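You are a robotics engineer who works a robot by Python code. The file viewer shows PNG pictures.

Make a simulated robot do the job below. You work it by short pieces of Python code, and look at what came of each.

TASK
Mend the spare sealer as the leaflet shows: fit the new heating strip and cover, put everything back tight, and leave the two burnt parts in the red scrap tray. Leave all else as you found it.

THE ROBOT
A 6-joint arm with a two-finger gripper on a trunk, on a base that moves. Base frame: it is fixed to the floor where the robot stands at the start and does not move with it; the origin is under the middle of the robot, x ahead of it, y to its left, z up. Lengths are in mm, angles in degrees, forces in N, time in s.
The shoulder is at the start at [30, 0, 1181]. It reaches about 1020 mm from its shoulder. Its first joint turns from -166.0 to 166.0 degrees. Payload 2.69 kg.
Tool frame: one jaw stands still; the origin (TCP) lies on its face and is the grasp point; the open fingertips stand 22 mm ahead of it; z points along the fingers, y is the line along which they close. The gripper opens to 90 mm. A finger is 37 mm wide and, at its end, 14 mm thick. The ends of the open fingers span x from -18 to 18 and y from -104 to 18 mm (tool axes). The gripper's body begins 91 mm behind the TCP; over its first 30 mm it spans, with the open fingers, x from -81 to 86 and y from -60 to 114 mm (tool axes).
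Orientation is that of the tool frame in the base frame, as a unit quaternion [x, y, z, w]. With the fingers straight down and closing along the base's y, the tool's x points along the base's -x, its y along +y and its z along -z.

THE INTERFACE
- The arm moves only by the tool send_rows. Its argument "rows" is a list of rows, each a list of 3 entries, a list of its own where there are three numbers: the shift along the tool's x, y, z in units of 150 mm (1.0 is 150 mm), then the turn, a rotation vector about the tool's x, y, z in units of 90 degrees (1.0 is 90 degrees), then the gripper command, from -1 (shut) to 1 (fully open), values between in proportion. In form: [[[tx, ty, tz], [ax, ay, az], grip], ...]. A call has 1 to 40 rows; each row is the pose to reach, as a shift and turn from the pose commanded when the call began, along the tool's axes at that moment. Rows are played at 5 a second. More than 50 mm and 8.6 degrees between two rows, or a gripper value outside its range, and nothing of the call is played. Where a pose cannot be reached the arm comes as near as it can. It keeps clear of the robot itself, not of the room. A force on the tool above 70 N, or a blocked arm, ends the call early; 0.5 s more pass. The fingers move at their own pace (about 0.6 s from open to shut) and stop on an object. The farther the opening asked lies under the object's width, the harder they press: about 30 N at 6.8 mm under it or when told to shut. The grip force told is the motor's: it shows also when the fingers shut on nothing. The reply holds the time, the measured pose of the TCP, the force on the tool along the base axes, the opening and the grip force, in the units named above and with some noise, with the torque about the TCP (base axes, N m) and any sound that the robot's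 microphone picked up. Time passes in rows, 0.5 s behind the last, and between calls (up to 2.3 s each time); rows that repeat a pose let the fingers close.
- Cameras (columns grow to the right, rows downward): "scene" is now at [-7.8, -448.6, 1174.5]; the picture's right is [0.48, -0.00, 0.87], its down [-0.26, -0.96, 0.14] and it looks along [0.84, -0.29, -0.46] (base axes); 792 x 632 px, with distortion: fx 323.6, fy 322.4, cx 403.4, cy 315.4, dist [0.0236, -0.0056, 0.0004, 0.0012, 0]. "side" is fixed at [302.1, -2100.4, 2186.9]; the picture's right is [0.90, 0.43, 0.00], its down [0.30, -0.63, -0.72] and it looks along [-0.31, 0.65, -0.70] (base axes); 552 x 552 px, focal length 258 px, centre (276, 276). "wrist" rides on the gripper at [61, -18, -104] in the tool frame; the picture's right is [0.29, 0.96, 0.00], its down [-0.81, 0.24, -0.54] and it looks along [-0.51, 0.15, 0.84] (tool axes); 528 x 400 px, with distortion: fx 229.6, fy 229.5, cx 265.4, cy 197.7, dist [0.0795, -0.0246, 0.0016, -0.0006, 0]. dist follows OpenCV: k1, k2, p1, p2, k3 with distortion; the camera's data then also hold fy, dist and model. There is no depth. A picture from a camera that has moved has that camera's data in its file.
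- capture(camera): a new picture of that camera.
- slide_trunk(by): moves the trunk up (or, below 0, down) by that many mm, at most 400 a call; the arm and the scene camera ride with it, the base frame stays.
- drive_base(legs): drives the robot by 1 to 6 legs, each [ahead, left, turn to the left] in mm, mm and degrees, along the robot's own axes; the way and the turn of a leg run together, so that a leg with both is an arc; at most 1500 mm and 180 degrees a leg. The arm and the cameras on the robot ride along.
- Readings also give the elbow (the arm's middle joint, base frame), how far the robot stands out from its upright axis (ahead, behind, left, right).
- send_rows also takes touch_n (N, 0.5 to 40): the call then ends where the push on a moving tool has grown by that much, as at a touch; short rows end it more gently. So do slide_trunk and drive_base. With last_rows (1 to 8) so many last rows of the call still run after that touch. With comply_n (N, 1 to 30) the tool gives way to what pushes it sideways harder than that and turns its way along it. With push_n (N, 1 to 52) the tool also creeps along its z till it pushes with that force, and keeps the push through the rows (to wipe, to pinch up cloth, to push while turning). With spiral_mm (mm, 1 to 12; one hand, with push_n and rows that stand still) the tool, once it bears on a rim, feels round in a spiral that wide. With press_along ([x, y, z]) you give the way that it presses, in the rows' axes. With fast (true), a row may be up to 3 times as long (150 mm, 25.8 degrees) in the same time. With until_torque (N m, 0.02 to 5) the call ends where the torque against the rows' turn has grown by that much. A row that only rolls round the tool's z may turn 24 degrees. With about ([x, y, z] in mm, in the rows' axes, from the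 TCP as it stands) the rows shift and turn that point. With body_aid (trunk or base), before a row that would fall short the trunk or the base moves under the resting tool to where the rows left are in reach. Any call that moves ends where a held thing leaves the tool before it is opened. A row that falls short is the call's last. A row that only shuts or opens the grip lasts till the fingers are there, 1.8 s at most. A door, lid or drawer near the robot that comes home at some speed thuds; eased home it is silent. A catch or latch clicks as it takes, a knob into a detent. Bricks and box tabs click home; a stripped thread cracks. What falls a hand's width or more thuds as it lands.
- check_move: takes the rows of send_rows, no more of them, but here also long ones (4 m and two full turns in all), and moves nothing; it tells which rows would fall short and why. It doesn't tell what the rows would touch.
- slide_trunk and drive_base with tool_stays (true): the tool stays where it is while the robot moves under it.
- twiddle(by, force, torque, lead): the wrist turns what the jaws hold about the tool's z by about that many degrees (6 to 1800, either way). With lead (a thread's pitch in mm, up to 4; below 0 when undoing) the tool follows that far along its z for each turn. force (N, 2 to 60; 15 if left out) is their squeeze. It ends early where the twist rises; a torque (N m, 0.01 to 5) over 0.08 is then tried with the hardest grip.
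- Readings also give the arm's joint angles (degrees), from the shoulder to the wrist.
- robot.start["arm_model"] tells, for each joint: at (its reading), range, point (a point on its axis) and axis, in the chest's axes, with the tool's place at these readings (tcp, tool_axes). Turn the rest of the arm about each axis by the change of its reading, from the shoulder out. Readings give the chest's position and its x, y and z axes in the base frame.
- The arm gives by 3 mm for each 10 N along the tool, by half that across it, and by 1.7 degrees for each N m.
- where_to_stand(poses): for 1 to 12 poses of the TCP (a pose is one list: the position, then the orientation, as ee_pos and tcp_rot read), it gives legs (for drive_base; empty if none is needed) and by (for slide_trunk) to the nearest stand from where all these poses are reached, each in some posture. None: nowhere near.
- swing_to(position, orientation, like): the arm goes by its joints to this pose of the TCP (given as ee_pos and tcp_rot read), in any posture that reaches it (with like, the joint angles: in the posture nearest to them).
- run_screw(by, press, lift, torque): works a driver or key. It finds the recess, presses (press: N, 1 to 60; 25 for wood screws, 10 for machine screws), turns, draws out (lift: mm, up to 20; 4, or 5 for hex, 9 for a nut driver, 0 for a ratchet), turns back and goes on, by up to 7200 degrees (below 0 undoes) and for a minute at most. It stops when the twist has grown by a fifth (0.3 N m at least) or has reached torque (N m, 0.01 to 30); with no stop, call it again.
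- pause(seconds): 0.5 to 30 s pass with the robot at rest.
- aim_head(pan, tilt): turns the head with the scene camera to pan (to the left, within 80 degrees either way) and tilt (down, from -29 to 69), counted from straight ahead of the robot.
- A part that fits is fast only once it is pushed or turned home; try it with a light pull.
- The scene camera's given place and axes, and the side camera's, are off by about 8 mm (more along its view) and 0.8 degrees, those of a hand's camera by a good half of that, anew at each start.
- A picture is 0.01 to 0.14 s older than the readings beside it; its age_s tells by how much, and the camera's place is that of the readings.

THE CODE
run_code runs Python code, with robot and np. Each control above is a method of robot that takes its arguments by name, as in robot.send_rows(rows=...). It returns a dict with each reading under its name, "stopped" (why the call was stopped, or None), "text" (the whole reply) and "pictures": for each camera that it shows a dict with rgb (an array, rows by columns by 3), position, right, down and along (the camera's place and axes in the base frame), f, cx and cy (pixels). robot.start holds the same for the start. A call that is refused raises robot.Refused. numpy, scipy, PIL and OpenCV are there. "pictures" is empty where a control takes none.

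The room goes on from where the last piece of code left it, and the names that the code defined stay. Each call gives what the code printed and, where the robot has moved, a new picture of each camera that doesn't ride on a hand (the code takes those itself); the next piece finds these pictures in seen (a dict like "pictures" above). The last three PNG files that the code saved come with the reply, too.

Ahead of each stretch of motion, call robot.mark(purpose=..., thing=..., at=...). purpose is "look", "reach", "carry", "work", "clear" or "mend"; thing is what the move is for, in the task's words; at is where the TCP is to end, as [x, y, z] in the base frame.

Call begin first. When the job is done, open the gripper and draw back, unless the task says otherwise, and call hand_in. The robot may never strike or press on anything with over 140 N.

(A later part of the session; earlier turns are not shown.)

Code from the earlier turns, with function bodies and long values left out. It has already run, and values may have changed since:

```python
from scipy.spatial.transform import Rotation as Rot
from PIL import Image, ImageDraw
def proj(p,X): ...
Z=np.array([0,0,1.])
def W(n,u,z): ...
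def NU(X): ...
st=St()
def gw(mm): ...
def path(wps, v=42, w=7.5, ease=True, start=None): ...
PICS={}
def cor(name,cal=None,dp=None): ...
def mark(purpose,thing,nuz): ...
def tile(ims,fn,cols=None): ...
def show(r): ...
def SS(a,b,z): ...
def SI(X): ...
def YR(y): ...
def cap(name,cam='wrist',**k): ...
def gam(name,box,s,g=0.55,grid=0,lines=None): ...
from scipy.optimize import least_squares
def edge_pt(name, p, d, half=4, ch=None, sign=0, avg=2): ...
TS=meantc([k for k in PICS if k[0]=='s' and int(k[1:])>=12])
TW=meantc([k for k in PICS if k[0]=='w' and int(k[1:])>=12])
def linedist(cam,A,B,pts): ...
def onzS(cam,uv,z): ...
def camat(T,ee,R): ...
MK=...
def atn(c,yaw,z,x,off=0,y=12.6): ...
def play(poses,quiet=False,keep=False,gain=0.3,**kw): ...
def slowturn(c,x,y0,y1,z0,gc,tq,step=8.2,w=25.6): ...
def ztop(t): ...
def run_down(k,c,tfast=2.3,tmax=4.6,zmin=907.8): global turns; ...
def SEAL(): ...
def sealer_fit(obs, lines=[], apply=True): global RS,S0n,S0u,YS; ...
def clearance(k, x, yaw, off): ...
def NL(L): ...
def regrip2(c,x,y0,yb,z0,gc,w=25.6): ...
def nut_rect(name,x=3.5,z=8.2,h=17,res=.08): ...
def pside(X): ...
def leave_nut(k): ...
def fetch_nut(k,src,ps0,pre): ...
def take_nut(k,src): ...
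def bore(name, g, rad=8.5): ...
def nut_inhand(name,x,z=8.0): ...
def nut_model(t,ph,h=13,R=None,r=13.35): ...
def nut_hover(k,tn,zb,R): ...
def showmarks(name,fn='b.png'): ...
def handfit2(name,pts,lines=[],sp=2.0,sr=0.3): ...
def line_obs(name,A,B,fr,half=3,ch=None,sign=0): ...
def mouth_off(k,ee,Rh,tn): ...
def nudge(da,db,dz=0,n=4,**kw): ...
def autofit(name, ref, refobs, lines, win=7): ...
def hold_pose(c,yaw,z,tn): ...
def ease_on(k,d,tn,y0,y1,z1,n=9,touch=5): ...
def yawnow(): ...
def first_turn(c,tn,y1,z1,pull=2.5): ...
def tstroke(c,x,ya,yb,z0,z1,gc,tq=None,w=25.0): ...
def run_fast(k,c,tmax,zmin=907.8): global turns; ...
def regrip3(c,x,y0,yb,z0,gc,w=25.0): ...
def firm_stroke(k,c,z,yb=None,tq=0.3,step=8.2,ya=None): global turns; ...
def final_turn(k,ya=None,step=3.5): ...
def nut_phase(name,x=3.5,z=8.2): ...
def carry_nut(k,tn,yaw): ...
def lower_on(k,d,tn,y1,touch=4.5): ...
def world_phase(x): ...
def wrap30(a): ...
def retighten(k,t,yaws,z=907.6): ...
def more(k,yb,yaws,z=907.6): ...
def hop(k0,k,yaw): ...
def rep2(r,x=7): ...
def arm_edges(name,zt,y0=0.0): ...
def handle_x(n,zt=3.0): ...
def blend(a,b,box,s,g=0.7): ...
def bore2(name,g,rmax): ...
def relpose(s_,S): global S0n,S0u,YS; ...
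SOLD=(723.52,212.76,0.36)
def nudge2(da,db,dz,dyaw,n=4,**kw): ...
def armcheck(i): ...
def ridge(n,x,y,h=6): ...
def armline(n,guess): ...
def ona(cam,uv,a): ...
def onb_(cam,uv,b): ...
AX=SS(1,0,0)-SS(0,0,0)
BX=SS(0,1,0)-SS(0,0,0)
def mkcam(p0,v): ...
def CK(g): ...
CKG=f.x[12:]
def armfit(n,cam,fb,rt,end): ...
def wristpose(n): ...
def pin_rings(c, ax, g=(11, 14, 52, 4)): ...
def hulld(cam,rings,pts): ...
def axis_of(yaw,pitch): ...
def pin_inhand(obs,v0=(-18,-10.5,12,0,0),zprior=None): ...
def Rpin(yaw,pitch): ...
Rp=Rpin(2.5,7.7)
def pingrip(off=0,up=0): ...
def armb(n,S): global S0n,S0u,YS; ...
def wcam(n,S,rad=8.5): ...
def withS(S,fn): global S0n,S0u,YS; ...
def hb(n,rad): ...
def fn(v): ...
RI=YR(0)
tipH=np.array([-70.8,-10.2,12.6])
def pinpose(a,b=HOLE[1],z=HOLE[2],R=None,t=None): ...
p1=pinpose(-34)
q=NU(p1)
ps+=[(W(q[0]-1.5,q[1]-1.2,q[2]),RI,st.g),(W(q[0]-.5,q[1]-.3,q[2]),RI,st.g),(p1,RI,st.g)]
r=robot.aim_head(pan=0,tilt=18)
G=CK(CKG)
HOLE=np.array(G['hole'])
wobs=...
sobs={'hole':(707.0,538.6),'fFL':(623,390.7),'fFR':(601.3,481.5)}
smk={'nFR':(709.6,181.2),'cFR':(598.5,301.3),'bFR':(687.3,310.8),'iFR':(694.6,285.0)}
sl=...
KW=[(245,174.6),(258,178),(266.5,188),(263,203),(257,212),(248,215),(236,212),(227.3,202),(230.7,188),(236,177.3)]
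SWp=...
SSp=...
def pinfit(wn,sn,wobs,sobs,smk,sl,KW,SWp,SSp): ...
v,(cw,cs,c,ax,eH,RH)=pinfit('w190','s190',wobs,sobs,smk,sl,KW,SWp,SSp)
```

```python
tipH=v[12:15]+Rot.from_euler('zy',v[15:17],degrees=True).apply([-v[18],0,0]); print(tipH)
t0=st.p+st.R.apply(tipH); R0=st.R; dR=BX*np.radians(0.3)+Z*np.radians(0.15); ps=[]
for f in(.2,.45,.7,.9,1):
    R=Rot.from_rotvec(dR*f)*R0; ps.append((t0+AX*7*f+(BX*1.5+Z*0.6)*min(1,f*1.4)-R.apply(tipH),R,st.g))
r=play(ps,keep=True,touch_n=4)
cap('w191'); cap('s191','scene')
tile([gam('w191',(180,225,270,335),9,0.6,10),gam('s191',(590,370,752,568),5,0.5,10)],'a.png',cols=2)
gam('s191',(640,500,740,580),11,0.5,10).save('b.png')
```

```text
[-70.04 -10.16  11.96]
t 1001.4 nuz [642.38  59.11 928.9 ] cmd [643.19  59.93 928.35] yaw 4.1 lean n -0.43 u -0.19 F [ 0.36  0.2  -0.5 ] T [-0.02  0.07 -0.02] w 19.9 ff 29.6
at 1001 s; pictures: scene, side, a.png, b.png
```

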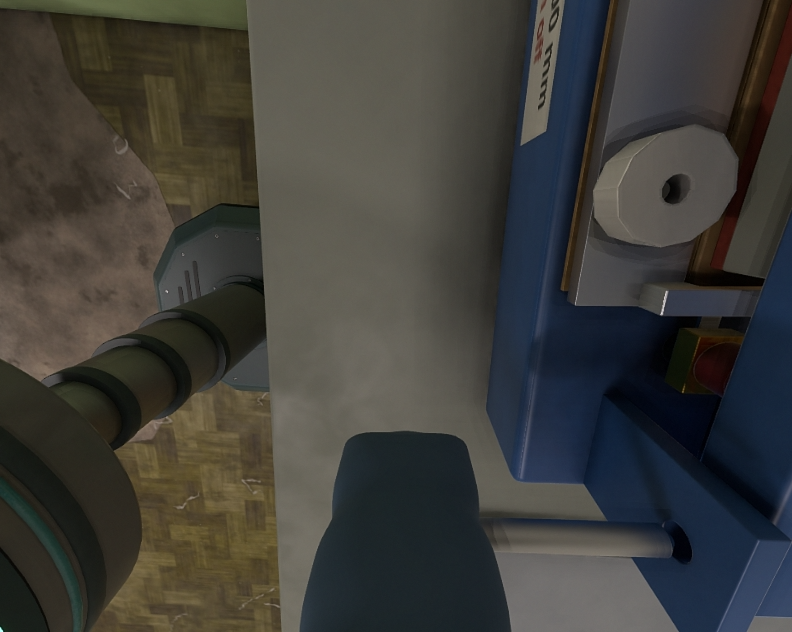

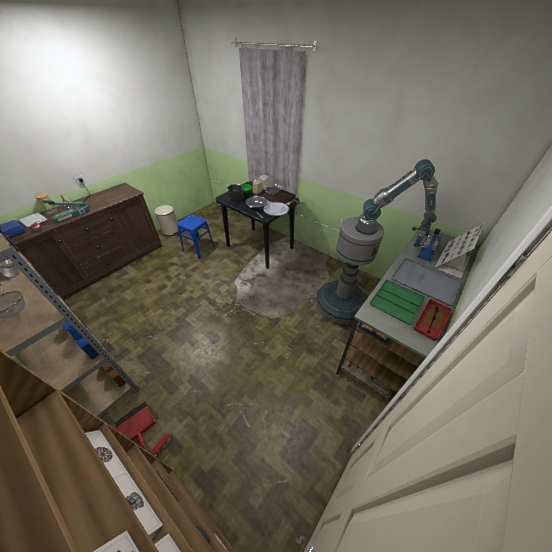

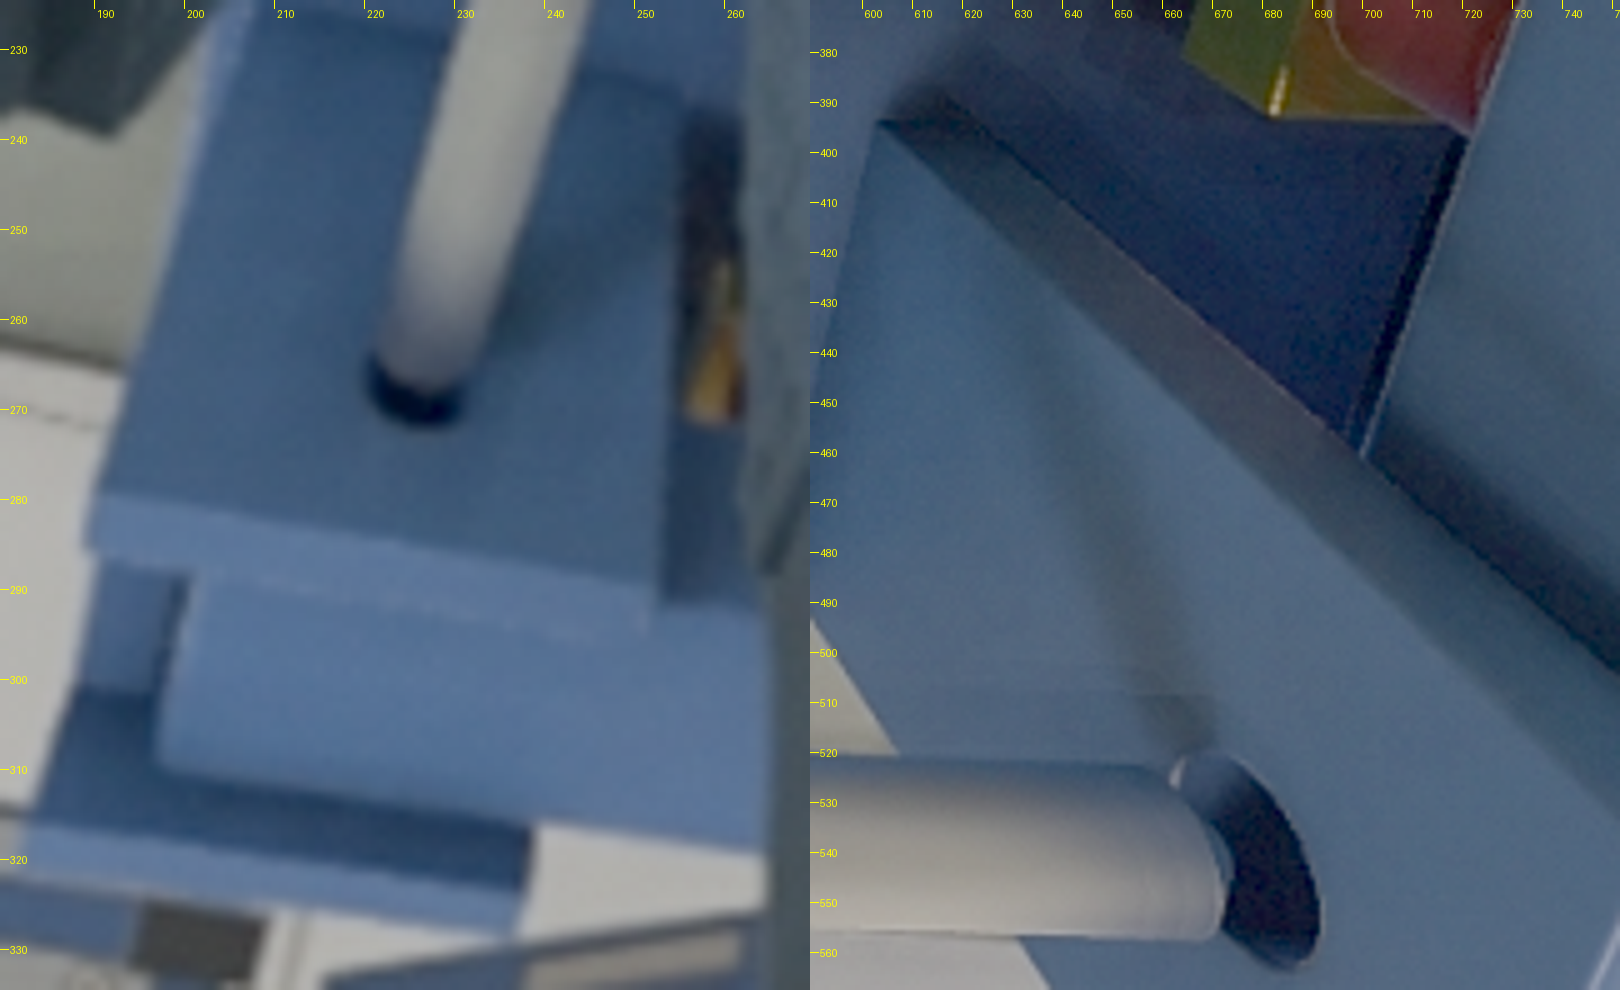

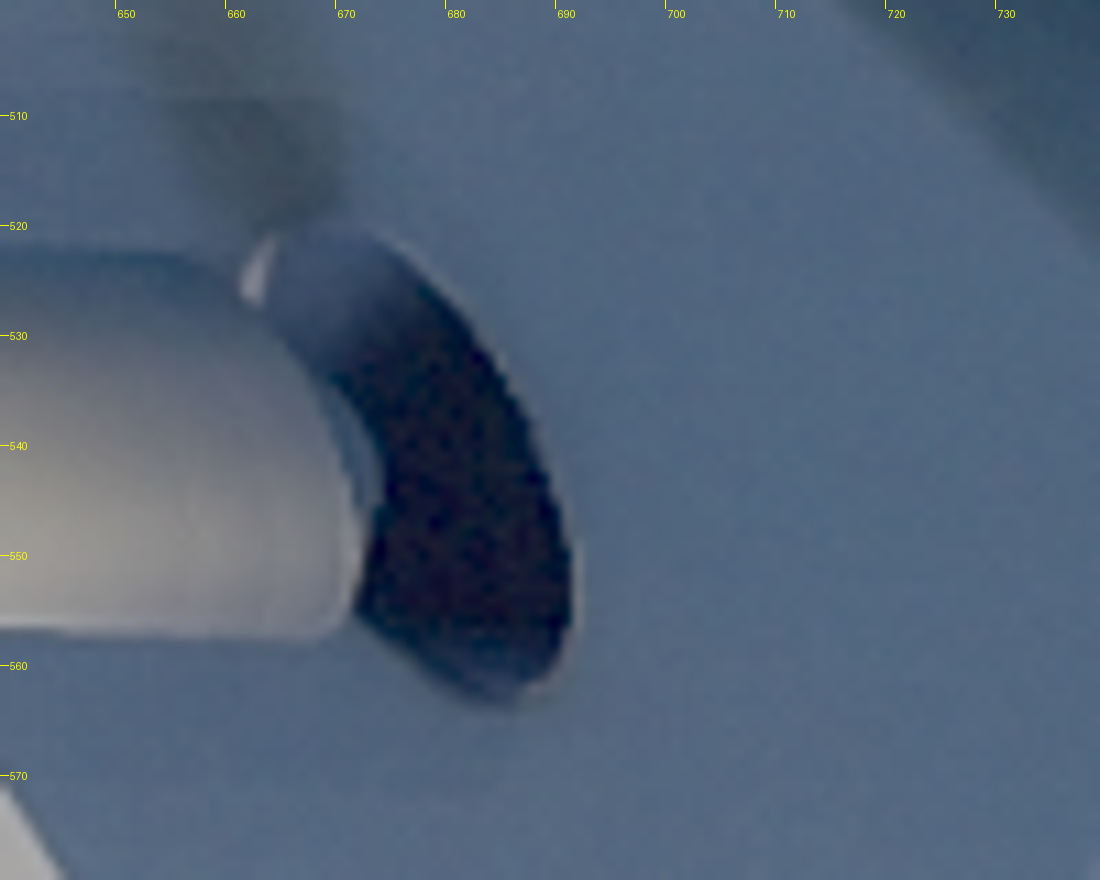

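```python
wobs2={'hole':(225.6,266.8),'tFR':(190.0,279.0),'tFL':(252.3,289.8),'fFL':(255.5,234.7),'rFL':(237.9,323.8),'rFR':(182.5,315.8)}
sobs2={'hole':(676.5,541.4),'fFL':(603,393.5)}
smk2={'nFR':tuple(bore2('s191',(676,188.5),21))}
sl2=[('fFR','tFR',[(607.5,520),(631,557),(637.5,567)]),('fFL','tFL',[(680,462),(750,531)])]
v2,(cw,cs,c,ax,eH,RH)=pinfit('w191','s191',wobs2,sobs2,smk2,sl2,KW,SWp,SSp)
```

```text
hand [ 1.35  0.07 -1.22] [-0.04 -0.02  0.05] head [2.45 1.06 0.19] [0.32 0.25 0.04]
pin [-16.83  -9.98  12.45   0.16  -0.19  10.17  53.69   3.91]
res [ 0.6  0.7 -1.2  0.4 -0.5  0.1 -0.7  0.6  1.1 -0.2 -0.1 -0.2 -0.4 -0.4  0.5  0.5  0.2  0.1 -0.2  0.  -0.  -1.2  0.3  0.3  0.4 -0.5  0.7 -1.6  0.3  0.6  0.3
 -0.3 -0.7  0.5  0.9  0.7 -0.4  0.9  0.8  0.4 -0.1  1.1 -0.4 -0.2 -0.1 -0.3 -0.4 -0.3 -0.3 -0.1 -0.3 -0.4 -0.2 -0.7  0.7  0.5 -0.1 -0.5 -0.2 -0.   0.2  1.1
  0.2  0.1  0.2  0.1  0.  -0.8 -0.3 -0.9]
knob face [ -80.54 -154.11  915.14] tip [ -26.85 -154.43  914.91] axis yaw -0.34 pitch -0.24 tip off hole [-3.11  0.05 -0.22]
at 1001 s; pictures: none, as the robot has not moved
```

```python
p=st.p.copy(); R=st.R
mark('work','the hinge pin',NU(p+AX*56))
ds=[1.5,3,4.5,6.5,8.5,10.5,13,16,20,25,30,35,39,42,44.5,47,49.5,51.5,53,54.3,55.5]
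r=play([(p+AX*d_-BX*0.15*min(1,d_/30),R,st.g) for d_ in ds],keep=True,touch_n=6)
print('went',((np.array(r['ee_pos'])-np.array(PICS['w191']['ee']))@AX).round(1))
cap('w192'); cap('s192','scene')
gam('w192',(170,150,310,310),6,0.6,10).save('a.png'); gam('s192',(400,330,792,632),4,0.6,20).save('b.png')
```

```text
t 1005.8 nuz [696.83  63.39 927.3 ] cmd [698.54  63.94 928.35] yaw 4.1 lean n -0.57 u -0.09 F [-3.95  0.12 -0.4 ] T [ 0.06  0.11 -0.11] w 19.9 ff 29.3
went 54.6
at 1006 s; pictures: scene, side, a.png, b.png
```

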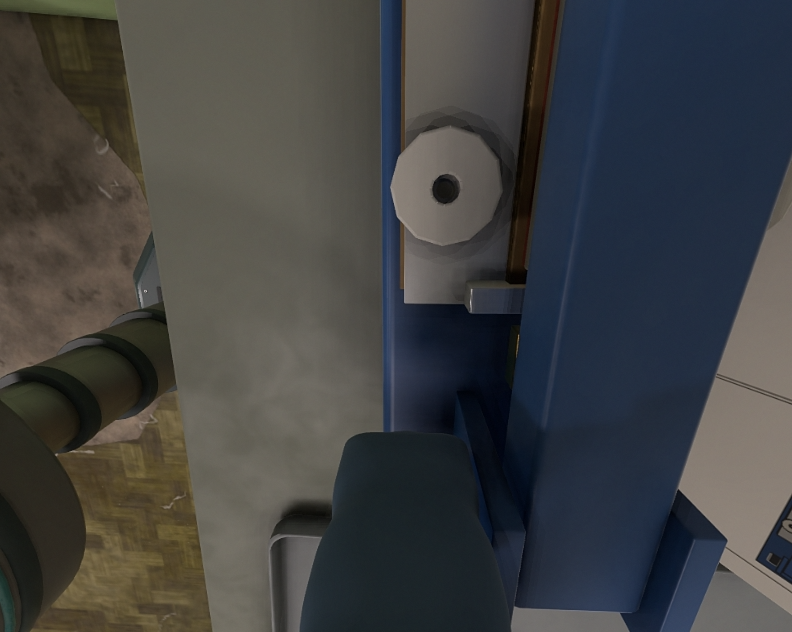

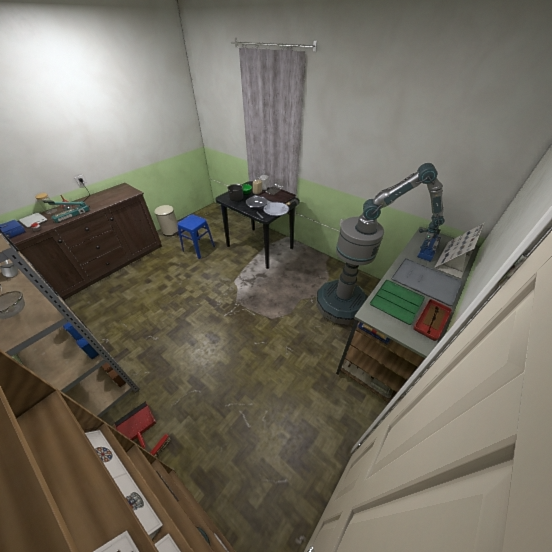

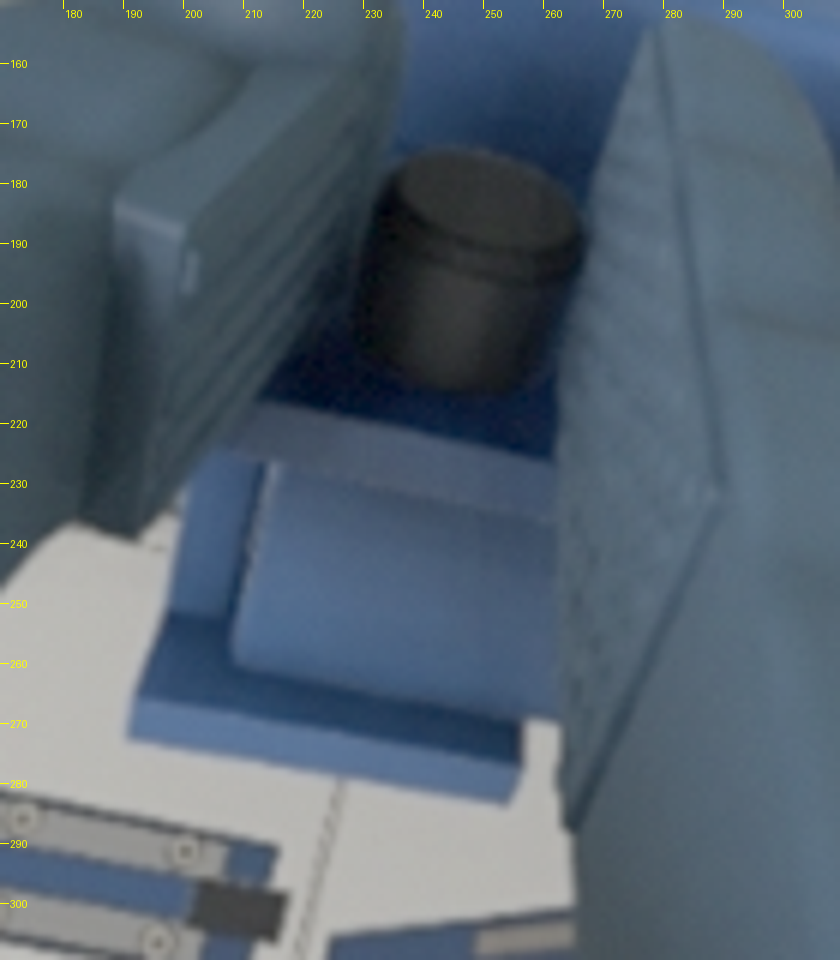

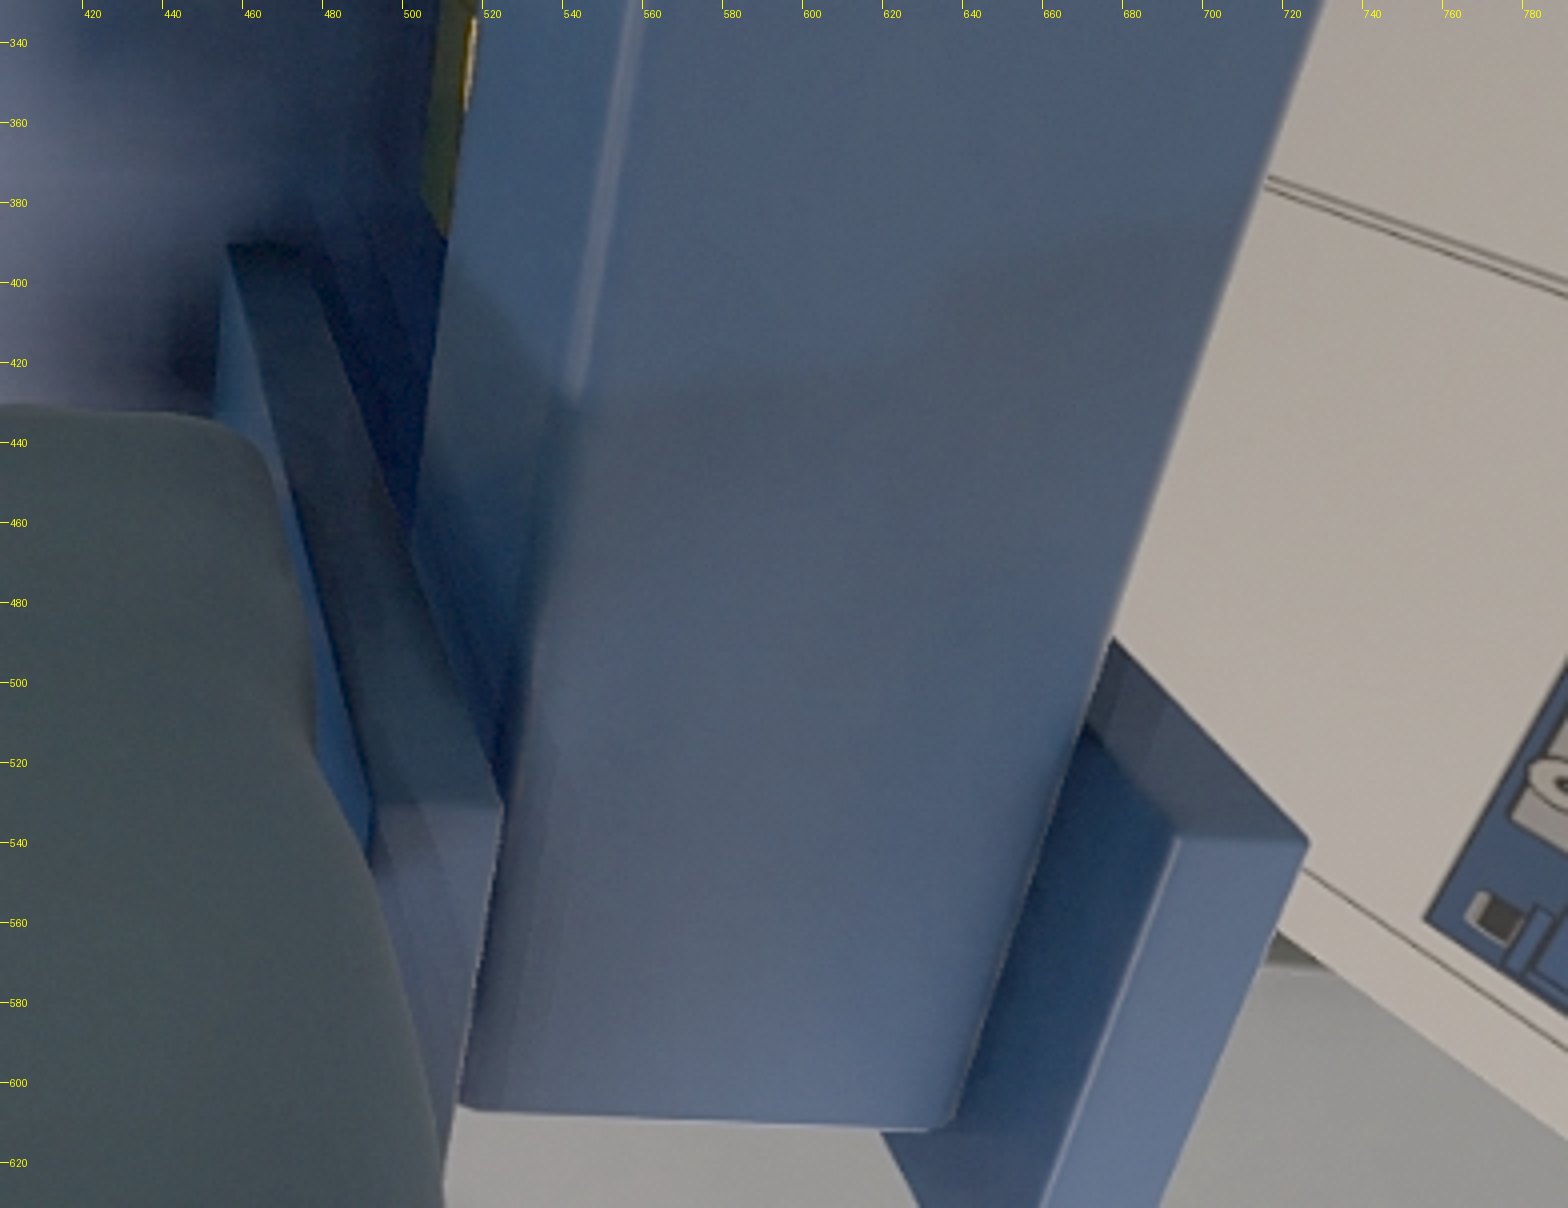

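```python
p=st.p.copy(); R=st.R; G25=gw(25)
ps=[(p-AX*0.6,R,G25),(p-AX*1.0+BX*1.2,R,G25),(p-AX*3.5+BX*1.5,R,G25),(p-AX*5.6+BX*1.0,R,G25),(p-AX*5.6,R,G25),(p-AX*5.6,R,gw(15.5)),(p-AX*5.6,R,gw(15.5))]
r=play(ps,keep=True); cap('w193'); e0=np.array(r['ee_pos'])
tile([gam(n,(205,160,285,250),7,0.5,10) for n in('w192','w193','w6')],'a.png',cols=3)
if r['grip_width']>18.5:
    p=st.p.copy()
    r=play([(p+AX*d_,R,st.g) for d_ in(0.8,1.6,2.3,3.0,3.7,4.4,5.0)],keep=True,touch_n=7); print('went',((np.array(r['ee_pos'])-e0)@AX).round(1))
    cap('w194'); cap('s194','scene')
    tile([gam(n,(205,160,285,250),6,0.5,10) for n in('w192','w193','w194','w6')],'a.png',cols=4)
```

```text
t 1008.4 nuz [693.22  62.56 926.9 ] cmd [692.96  63.52 928.35] yaw 4.3 lean n -0.26 u 0.19 F [-0.46  0.6   1.1 ] T [ 0.02 -0.03  0.01] w 20.3 ff 18.0
   >> mean force: [-0.26, -0.55, 0.6]
t 1010.5 nuz [695.76  63.11 928.1 ] cmd [695.72  63.73 928.35] yaw 4.2 lean n -0.68 u -0.11 F [-1.77 -0.35 -0.5 ] T [ 0.03  0.02 -0.03] w 20.3 ff 17.1
   >> stopped in row 7: the force on the tool changed by as much as was asked; the commanded pose now lies on the row's line, as far along as the tool got
went 2.6
at 1010 s; pictures: scene, side, a.png
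```

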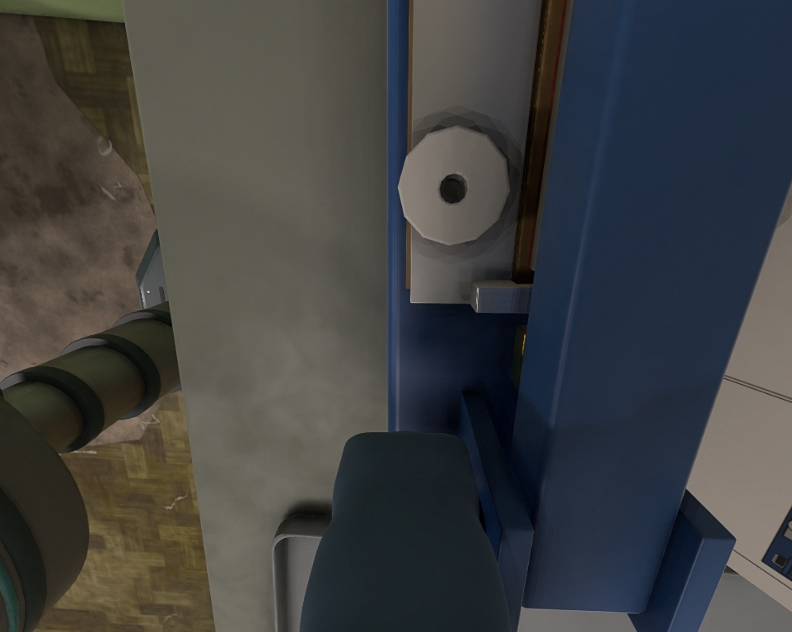

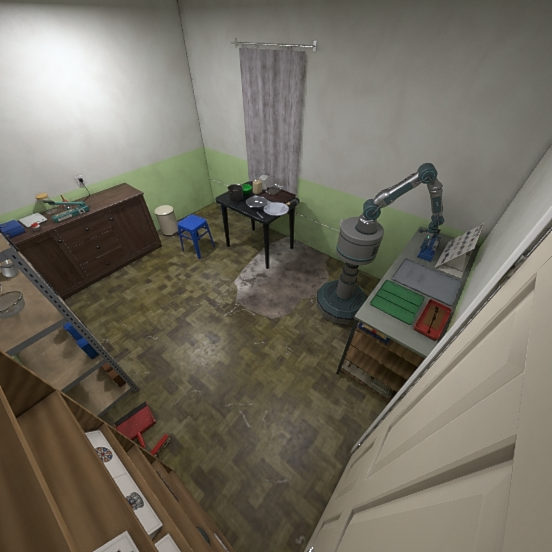

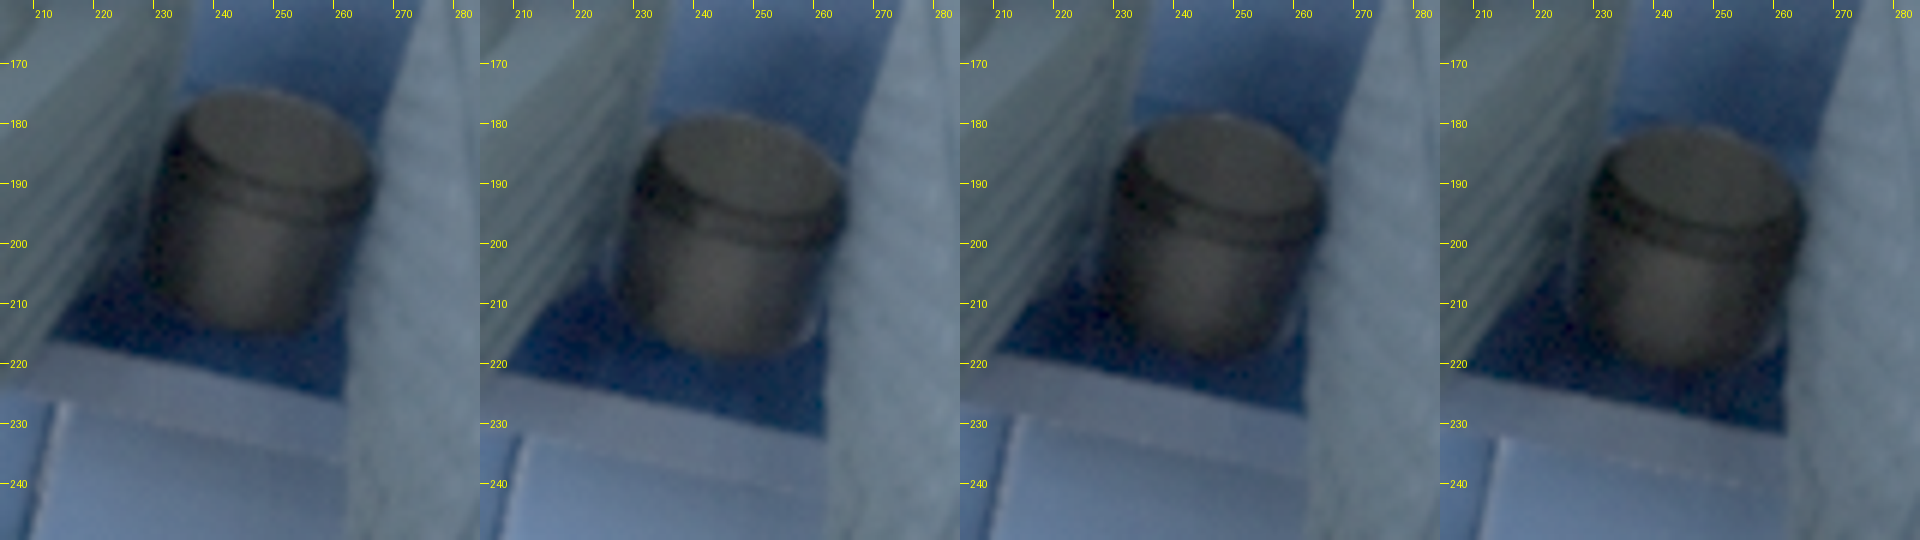

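```python
p=st.p.copy(); R=st.R; G31=gw(31)
pe=W(622,50,1050)
mark('clear','the hinge pin',NU(pe))
ps=[(p,R,G31),(p+BX*2.5-AX*0.3,R,G31),(p+BX*3.5-AX*3+Z*5,R,G31)]
ps+=path([(p+BX*3.5-AX*14+Z*34,R,gw(36)),(pe,R,gw(70))],start=ps[-1])
r=play(ps)
cap('w195'); cap('s195','scene')
gam('w195',(0,0,528,400),2,0.7,0).save('a.png'); gam('s195',(400,150,792,632),3,0.6,0).save('b.png')
tile([gam('w195',(180,110,400,260),4,0.7,0),gam('w2',(180,110,400,260),4,0.7,0)],'c.png',cols=2)
```

```text
t 1012.8 nuz [ 622.04   50.27 1050.2 ] cmd [ 622.01   50.08 1050.06] yaw 4.5 lean n -0.34 u -0.06 F [ 0.07 -0.29  0.5 ] T [ 0.01  0.01 -0.04] w 69.9 ff 0.1
at 1013 s; pictures: scene, side, a.png, b.png, c.png
```

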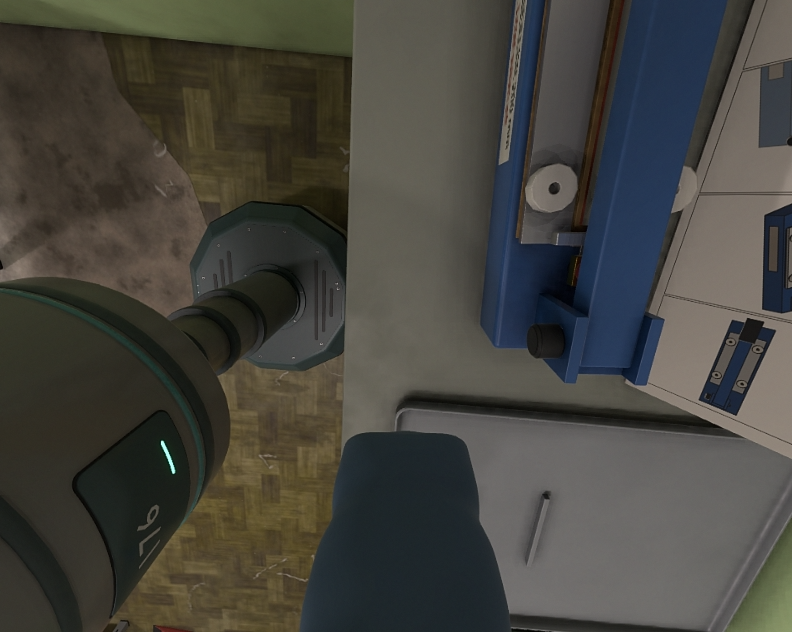

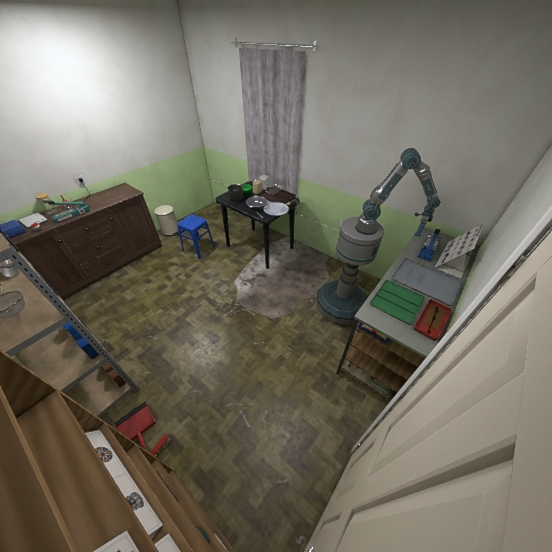

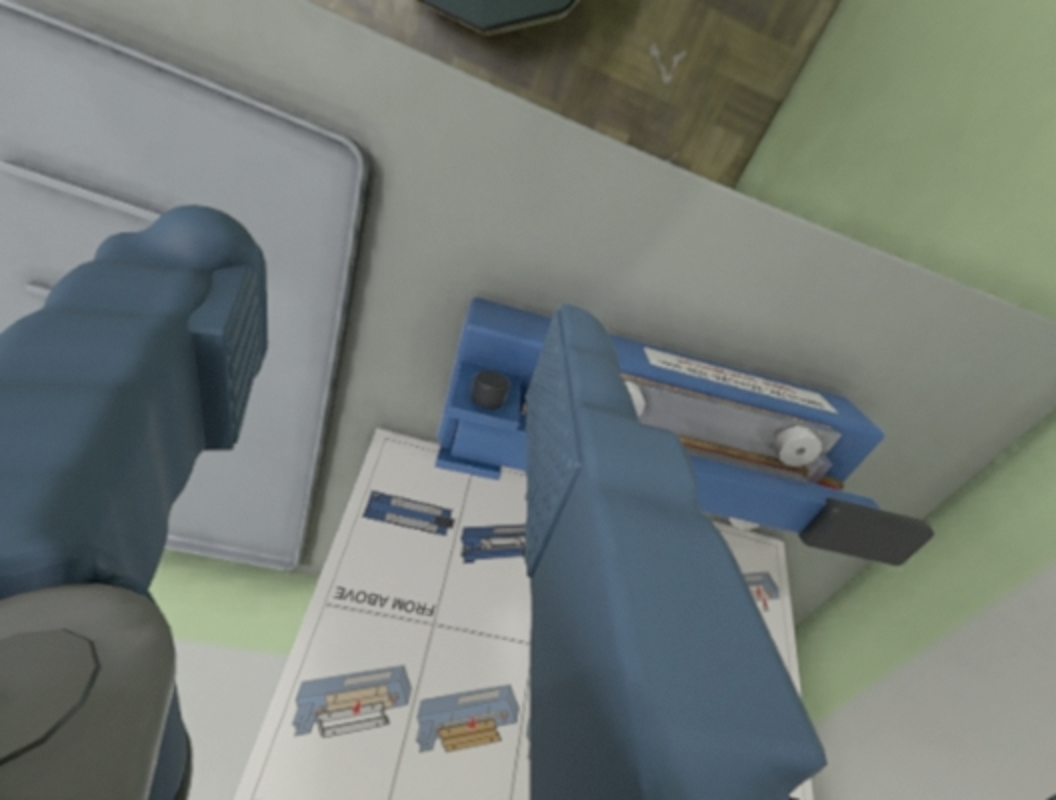

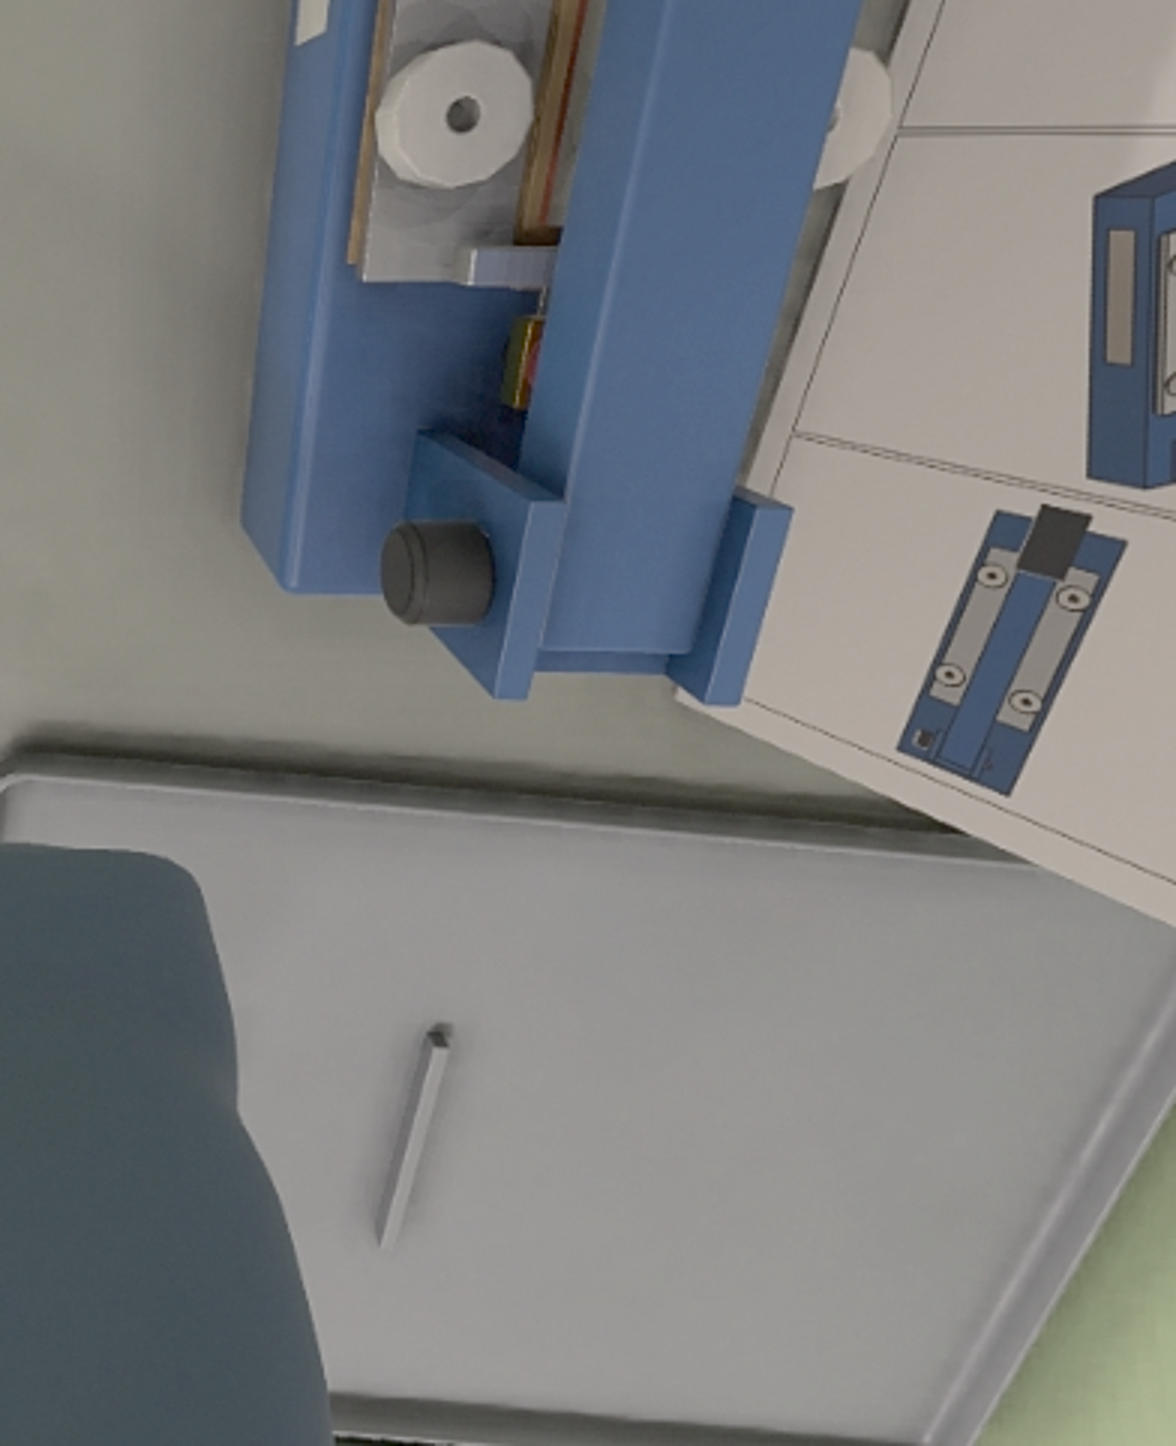

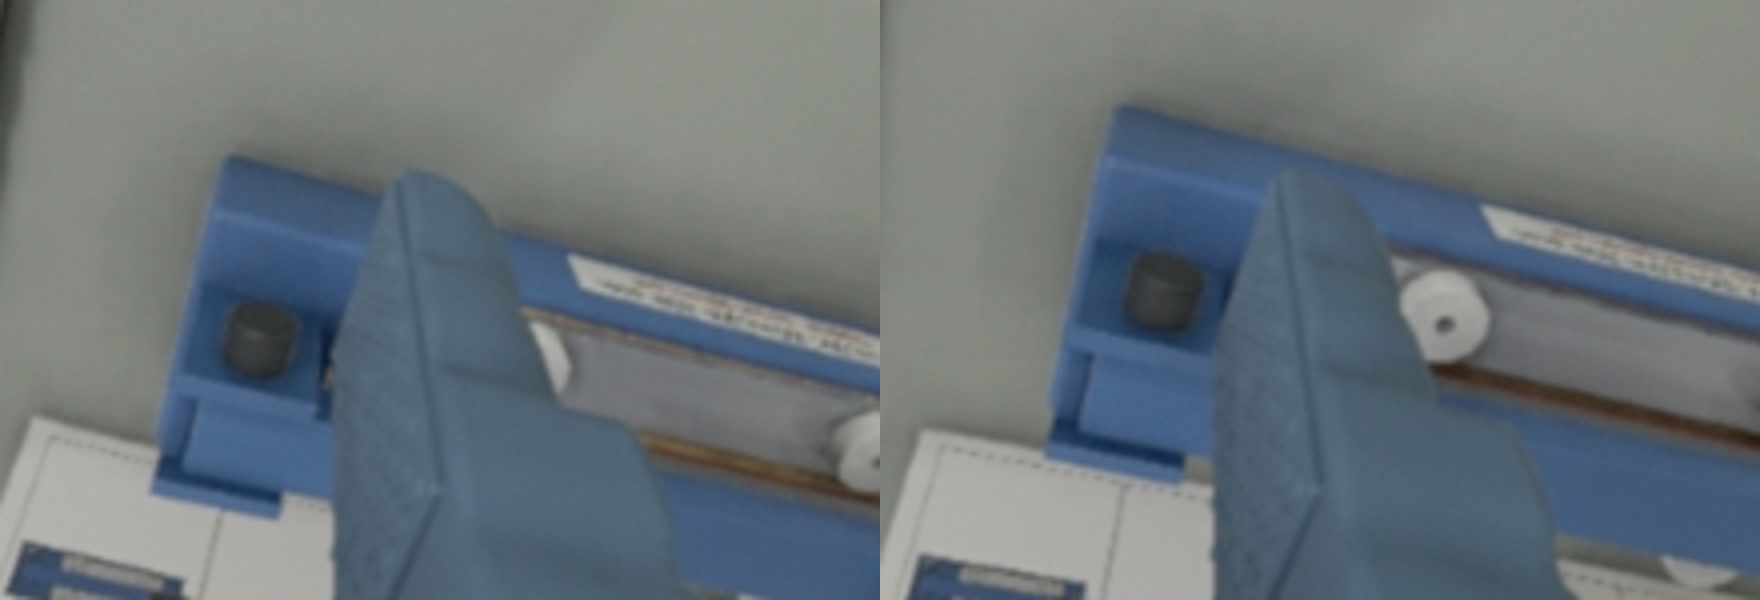

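```python
def fnc(v):
    c=mkcam(camat(TS,PICS['s195']['ee'],Rot.from_quat(PICS['s195']['q'])),v); e=[]
    for k,uv in {'tFL':(576,316.5),'tFR':(565.3,382.3),'tiR':(575.5,382.5),'fFL':(539.7,293.8),'rRL':(663.7,319.5),'rRR':(646.7,385.3),'rFR':(635.5,384.7)}.items(): e+=list(proj(c,[SS(*G[k])])[0]-uv)
    e+=list(proj(c,[SS(*MK['nFR'])])[0]-(553.7,188))+list(v[:3]/3)+list(v[3:]/2); return np.array(e)
f=least_squares(fnc,np.zeros(6),jac=lambda v:np.stack([(fnc(v+e*.02)-fnc(v-e*.02))/.04 for e in np.eye(6)],1)); print(f.fun.round(1))
cam=mkcam(camat(TS,PICS['s195']['ee'],Rot.from_quat(PICS['s195']['q'])),f.x)
k,s=pin_rings(SS(*HOLE),AX,(10.2,15.2,53.7,4)); box=(515,300,595,385)
im=gam('s195',box,9,0.55,10); im2=im.copy(); d=ImageDraw.Draw(im2)
for L_ in k: d.line([((x-box[0]+.5)*9,(y-box[1]+.5)*9) for x,y in proj(cam,L_)],fill=(0,255,0))
tile([im,im2],'a.png',cols=2)
gam('s187',(20,260,190,410),6,0.6,0).save('b.png')
Image.fromarray(seen['side']['rgb']).crop((350,215,490,355)).resize((980,980),Image.BICUBIC).save('c.png')
```

```text
[ 0.7  0.2 -0.6  0.6  0.4  0.7 -0.4 -0.2  0.5 -1.3 -0.4 -0.3 -0.6 -0.   0.4  0.5  0.9 -0.4  0.3  0.1  0.1 -0. ]
at 1013 s; pictures: a.png, b.png, c.png
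```

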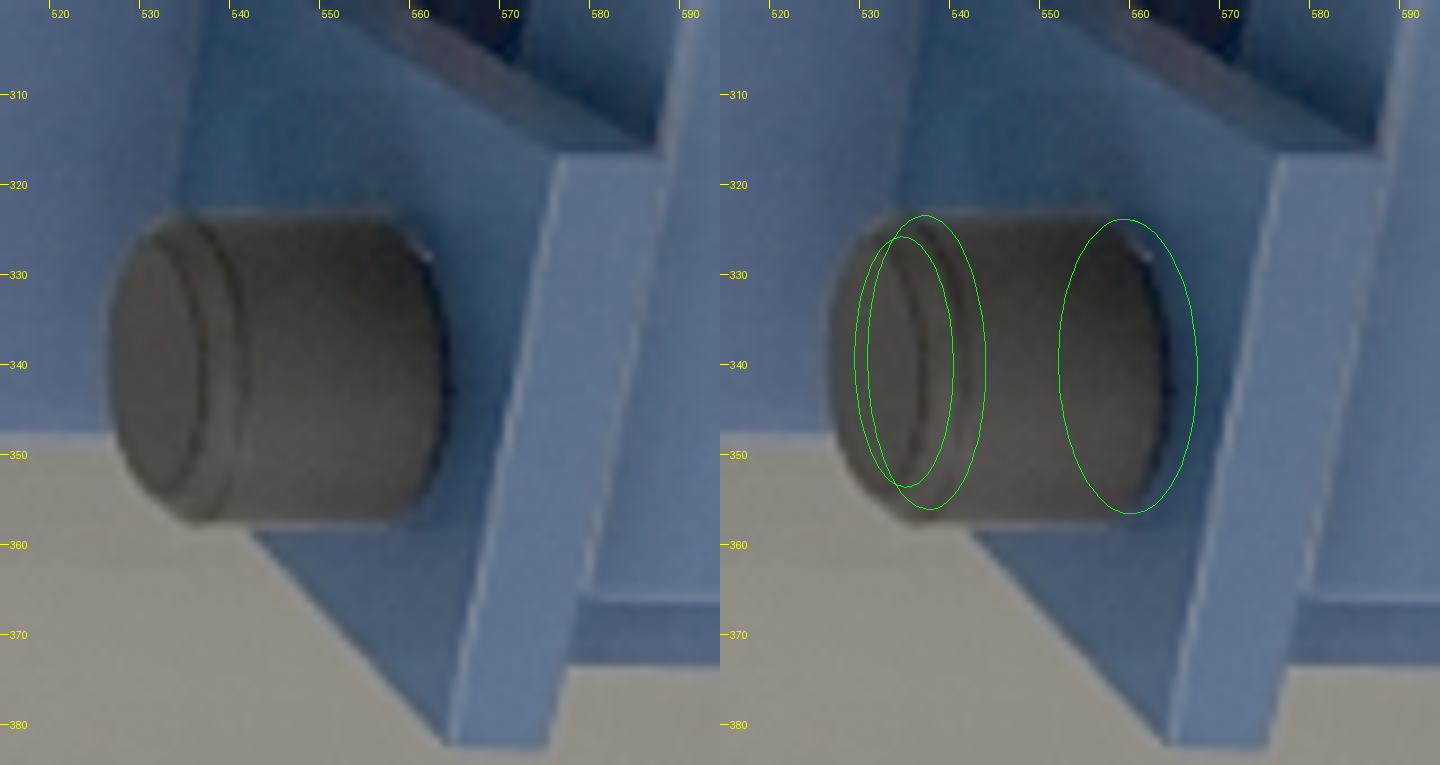

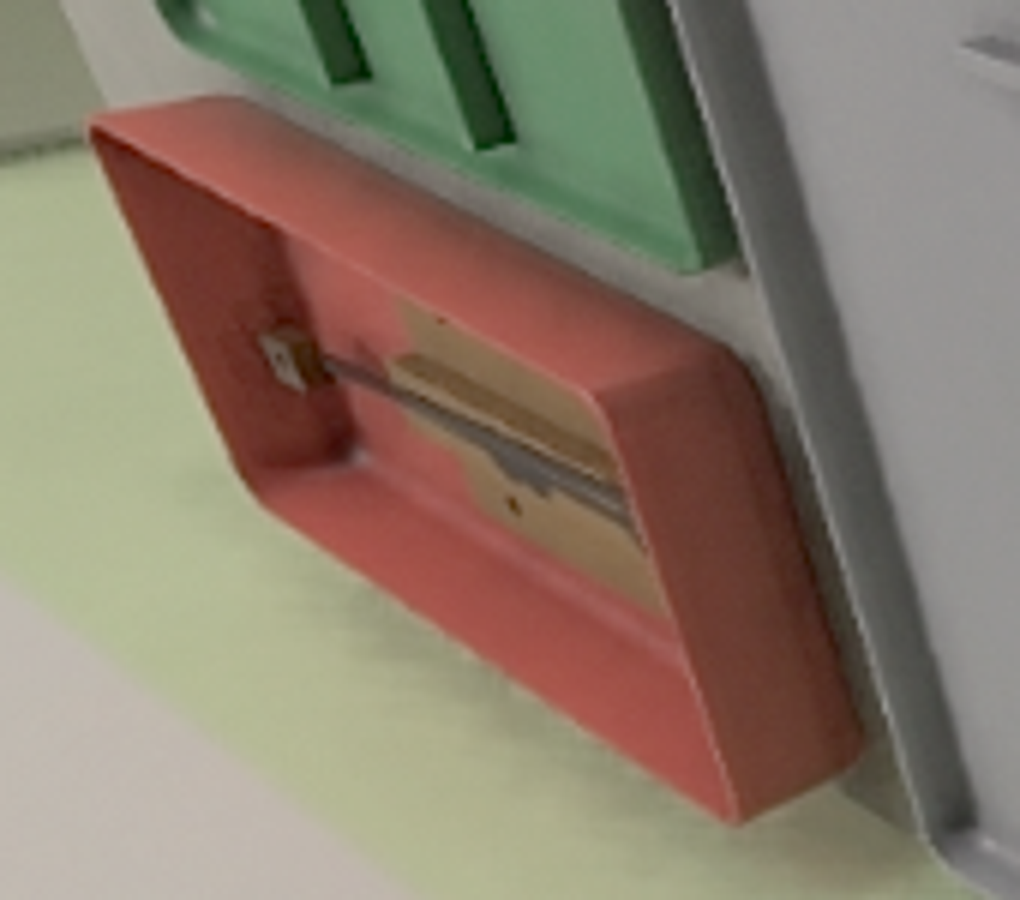

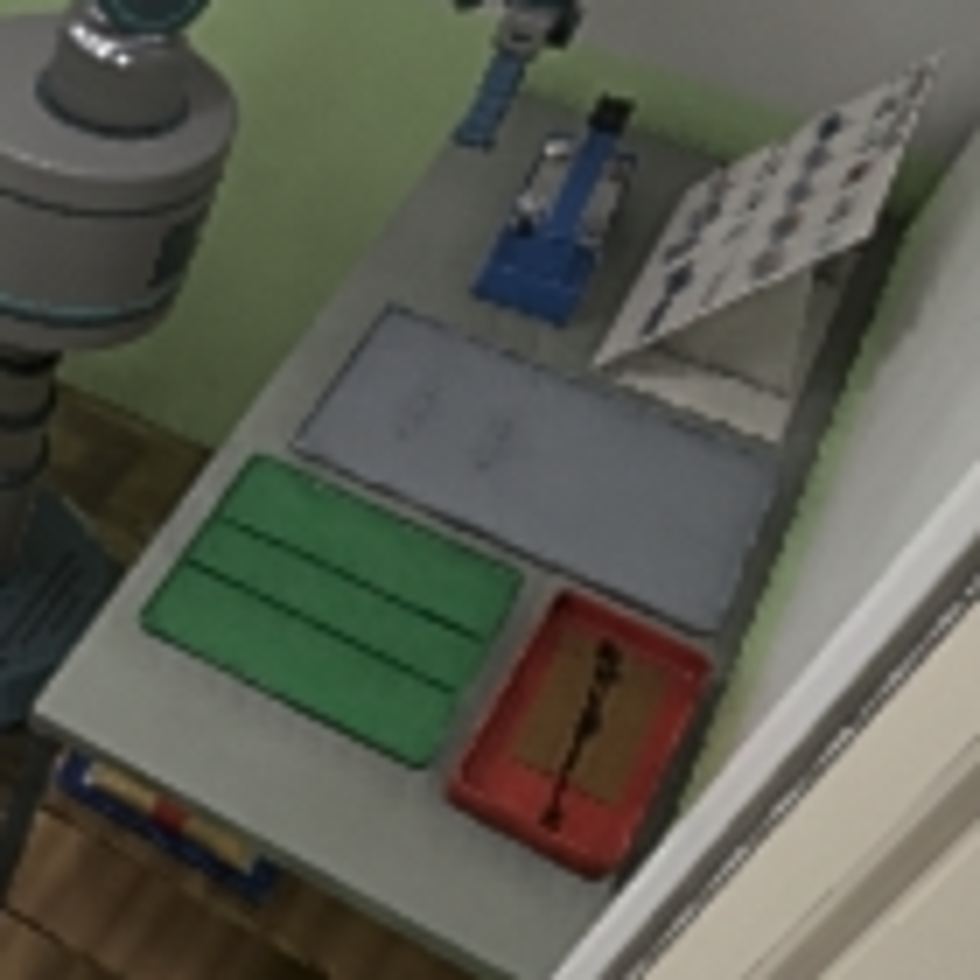

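```python
q=withS(SOLD,lambda:proj(cor('s6'),[SS(*HOLE)])[0]); print(q)
x0,y0=int(q[0]),int(q[1]); box=(x0-50,y0-70,x0+80,y0+60)
gam('s6',box,8,0.55,10).save('a.png')
tile([gam('w195',(215,170,275,245),10,0.6,10),gam('w2',(220,158,280,233),10,0.6,10)],'b.png',cols=2)
```

```text
[350.75 504.64]
at 1013 s; pictures: a.png, b.png
```

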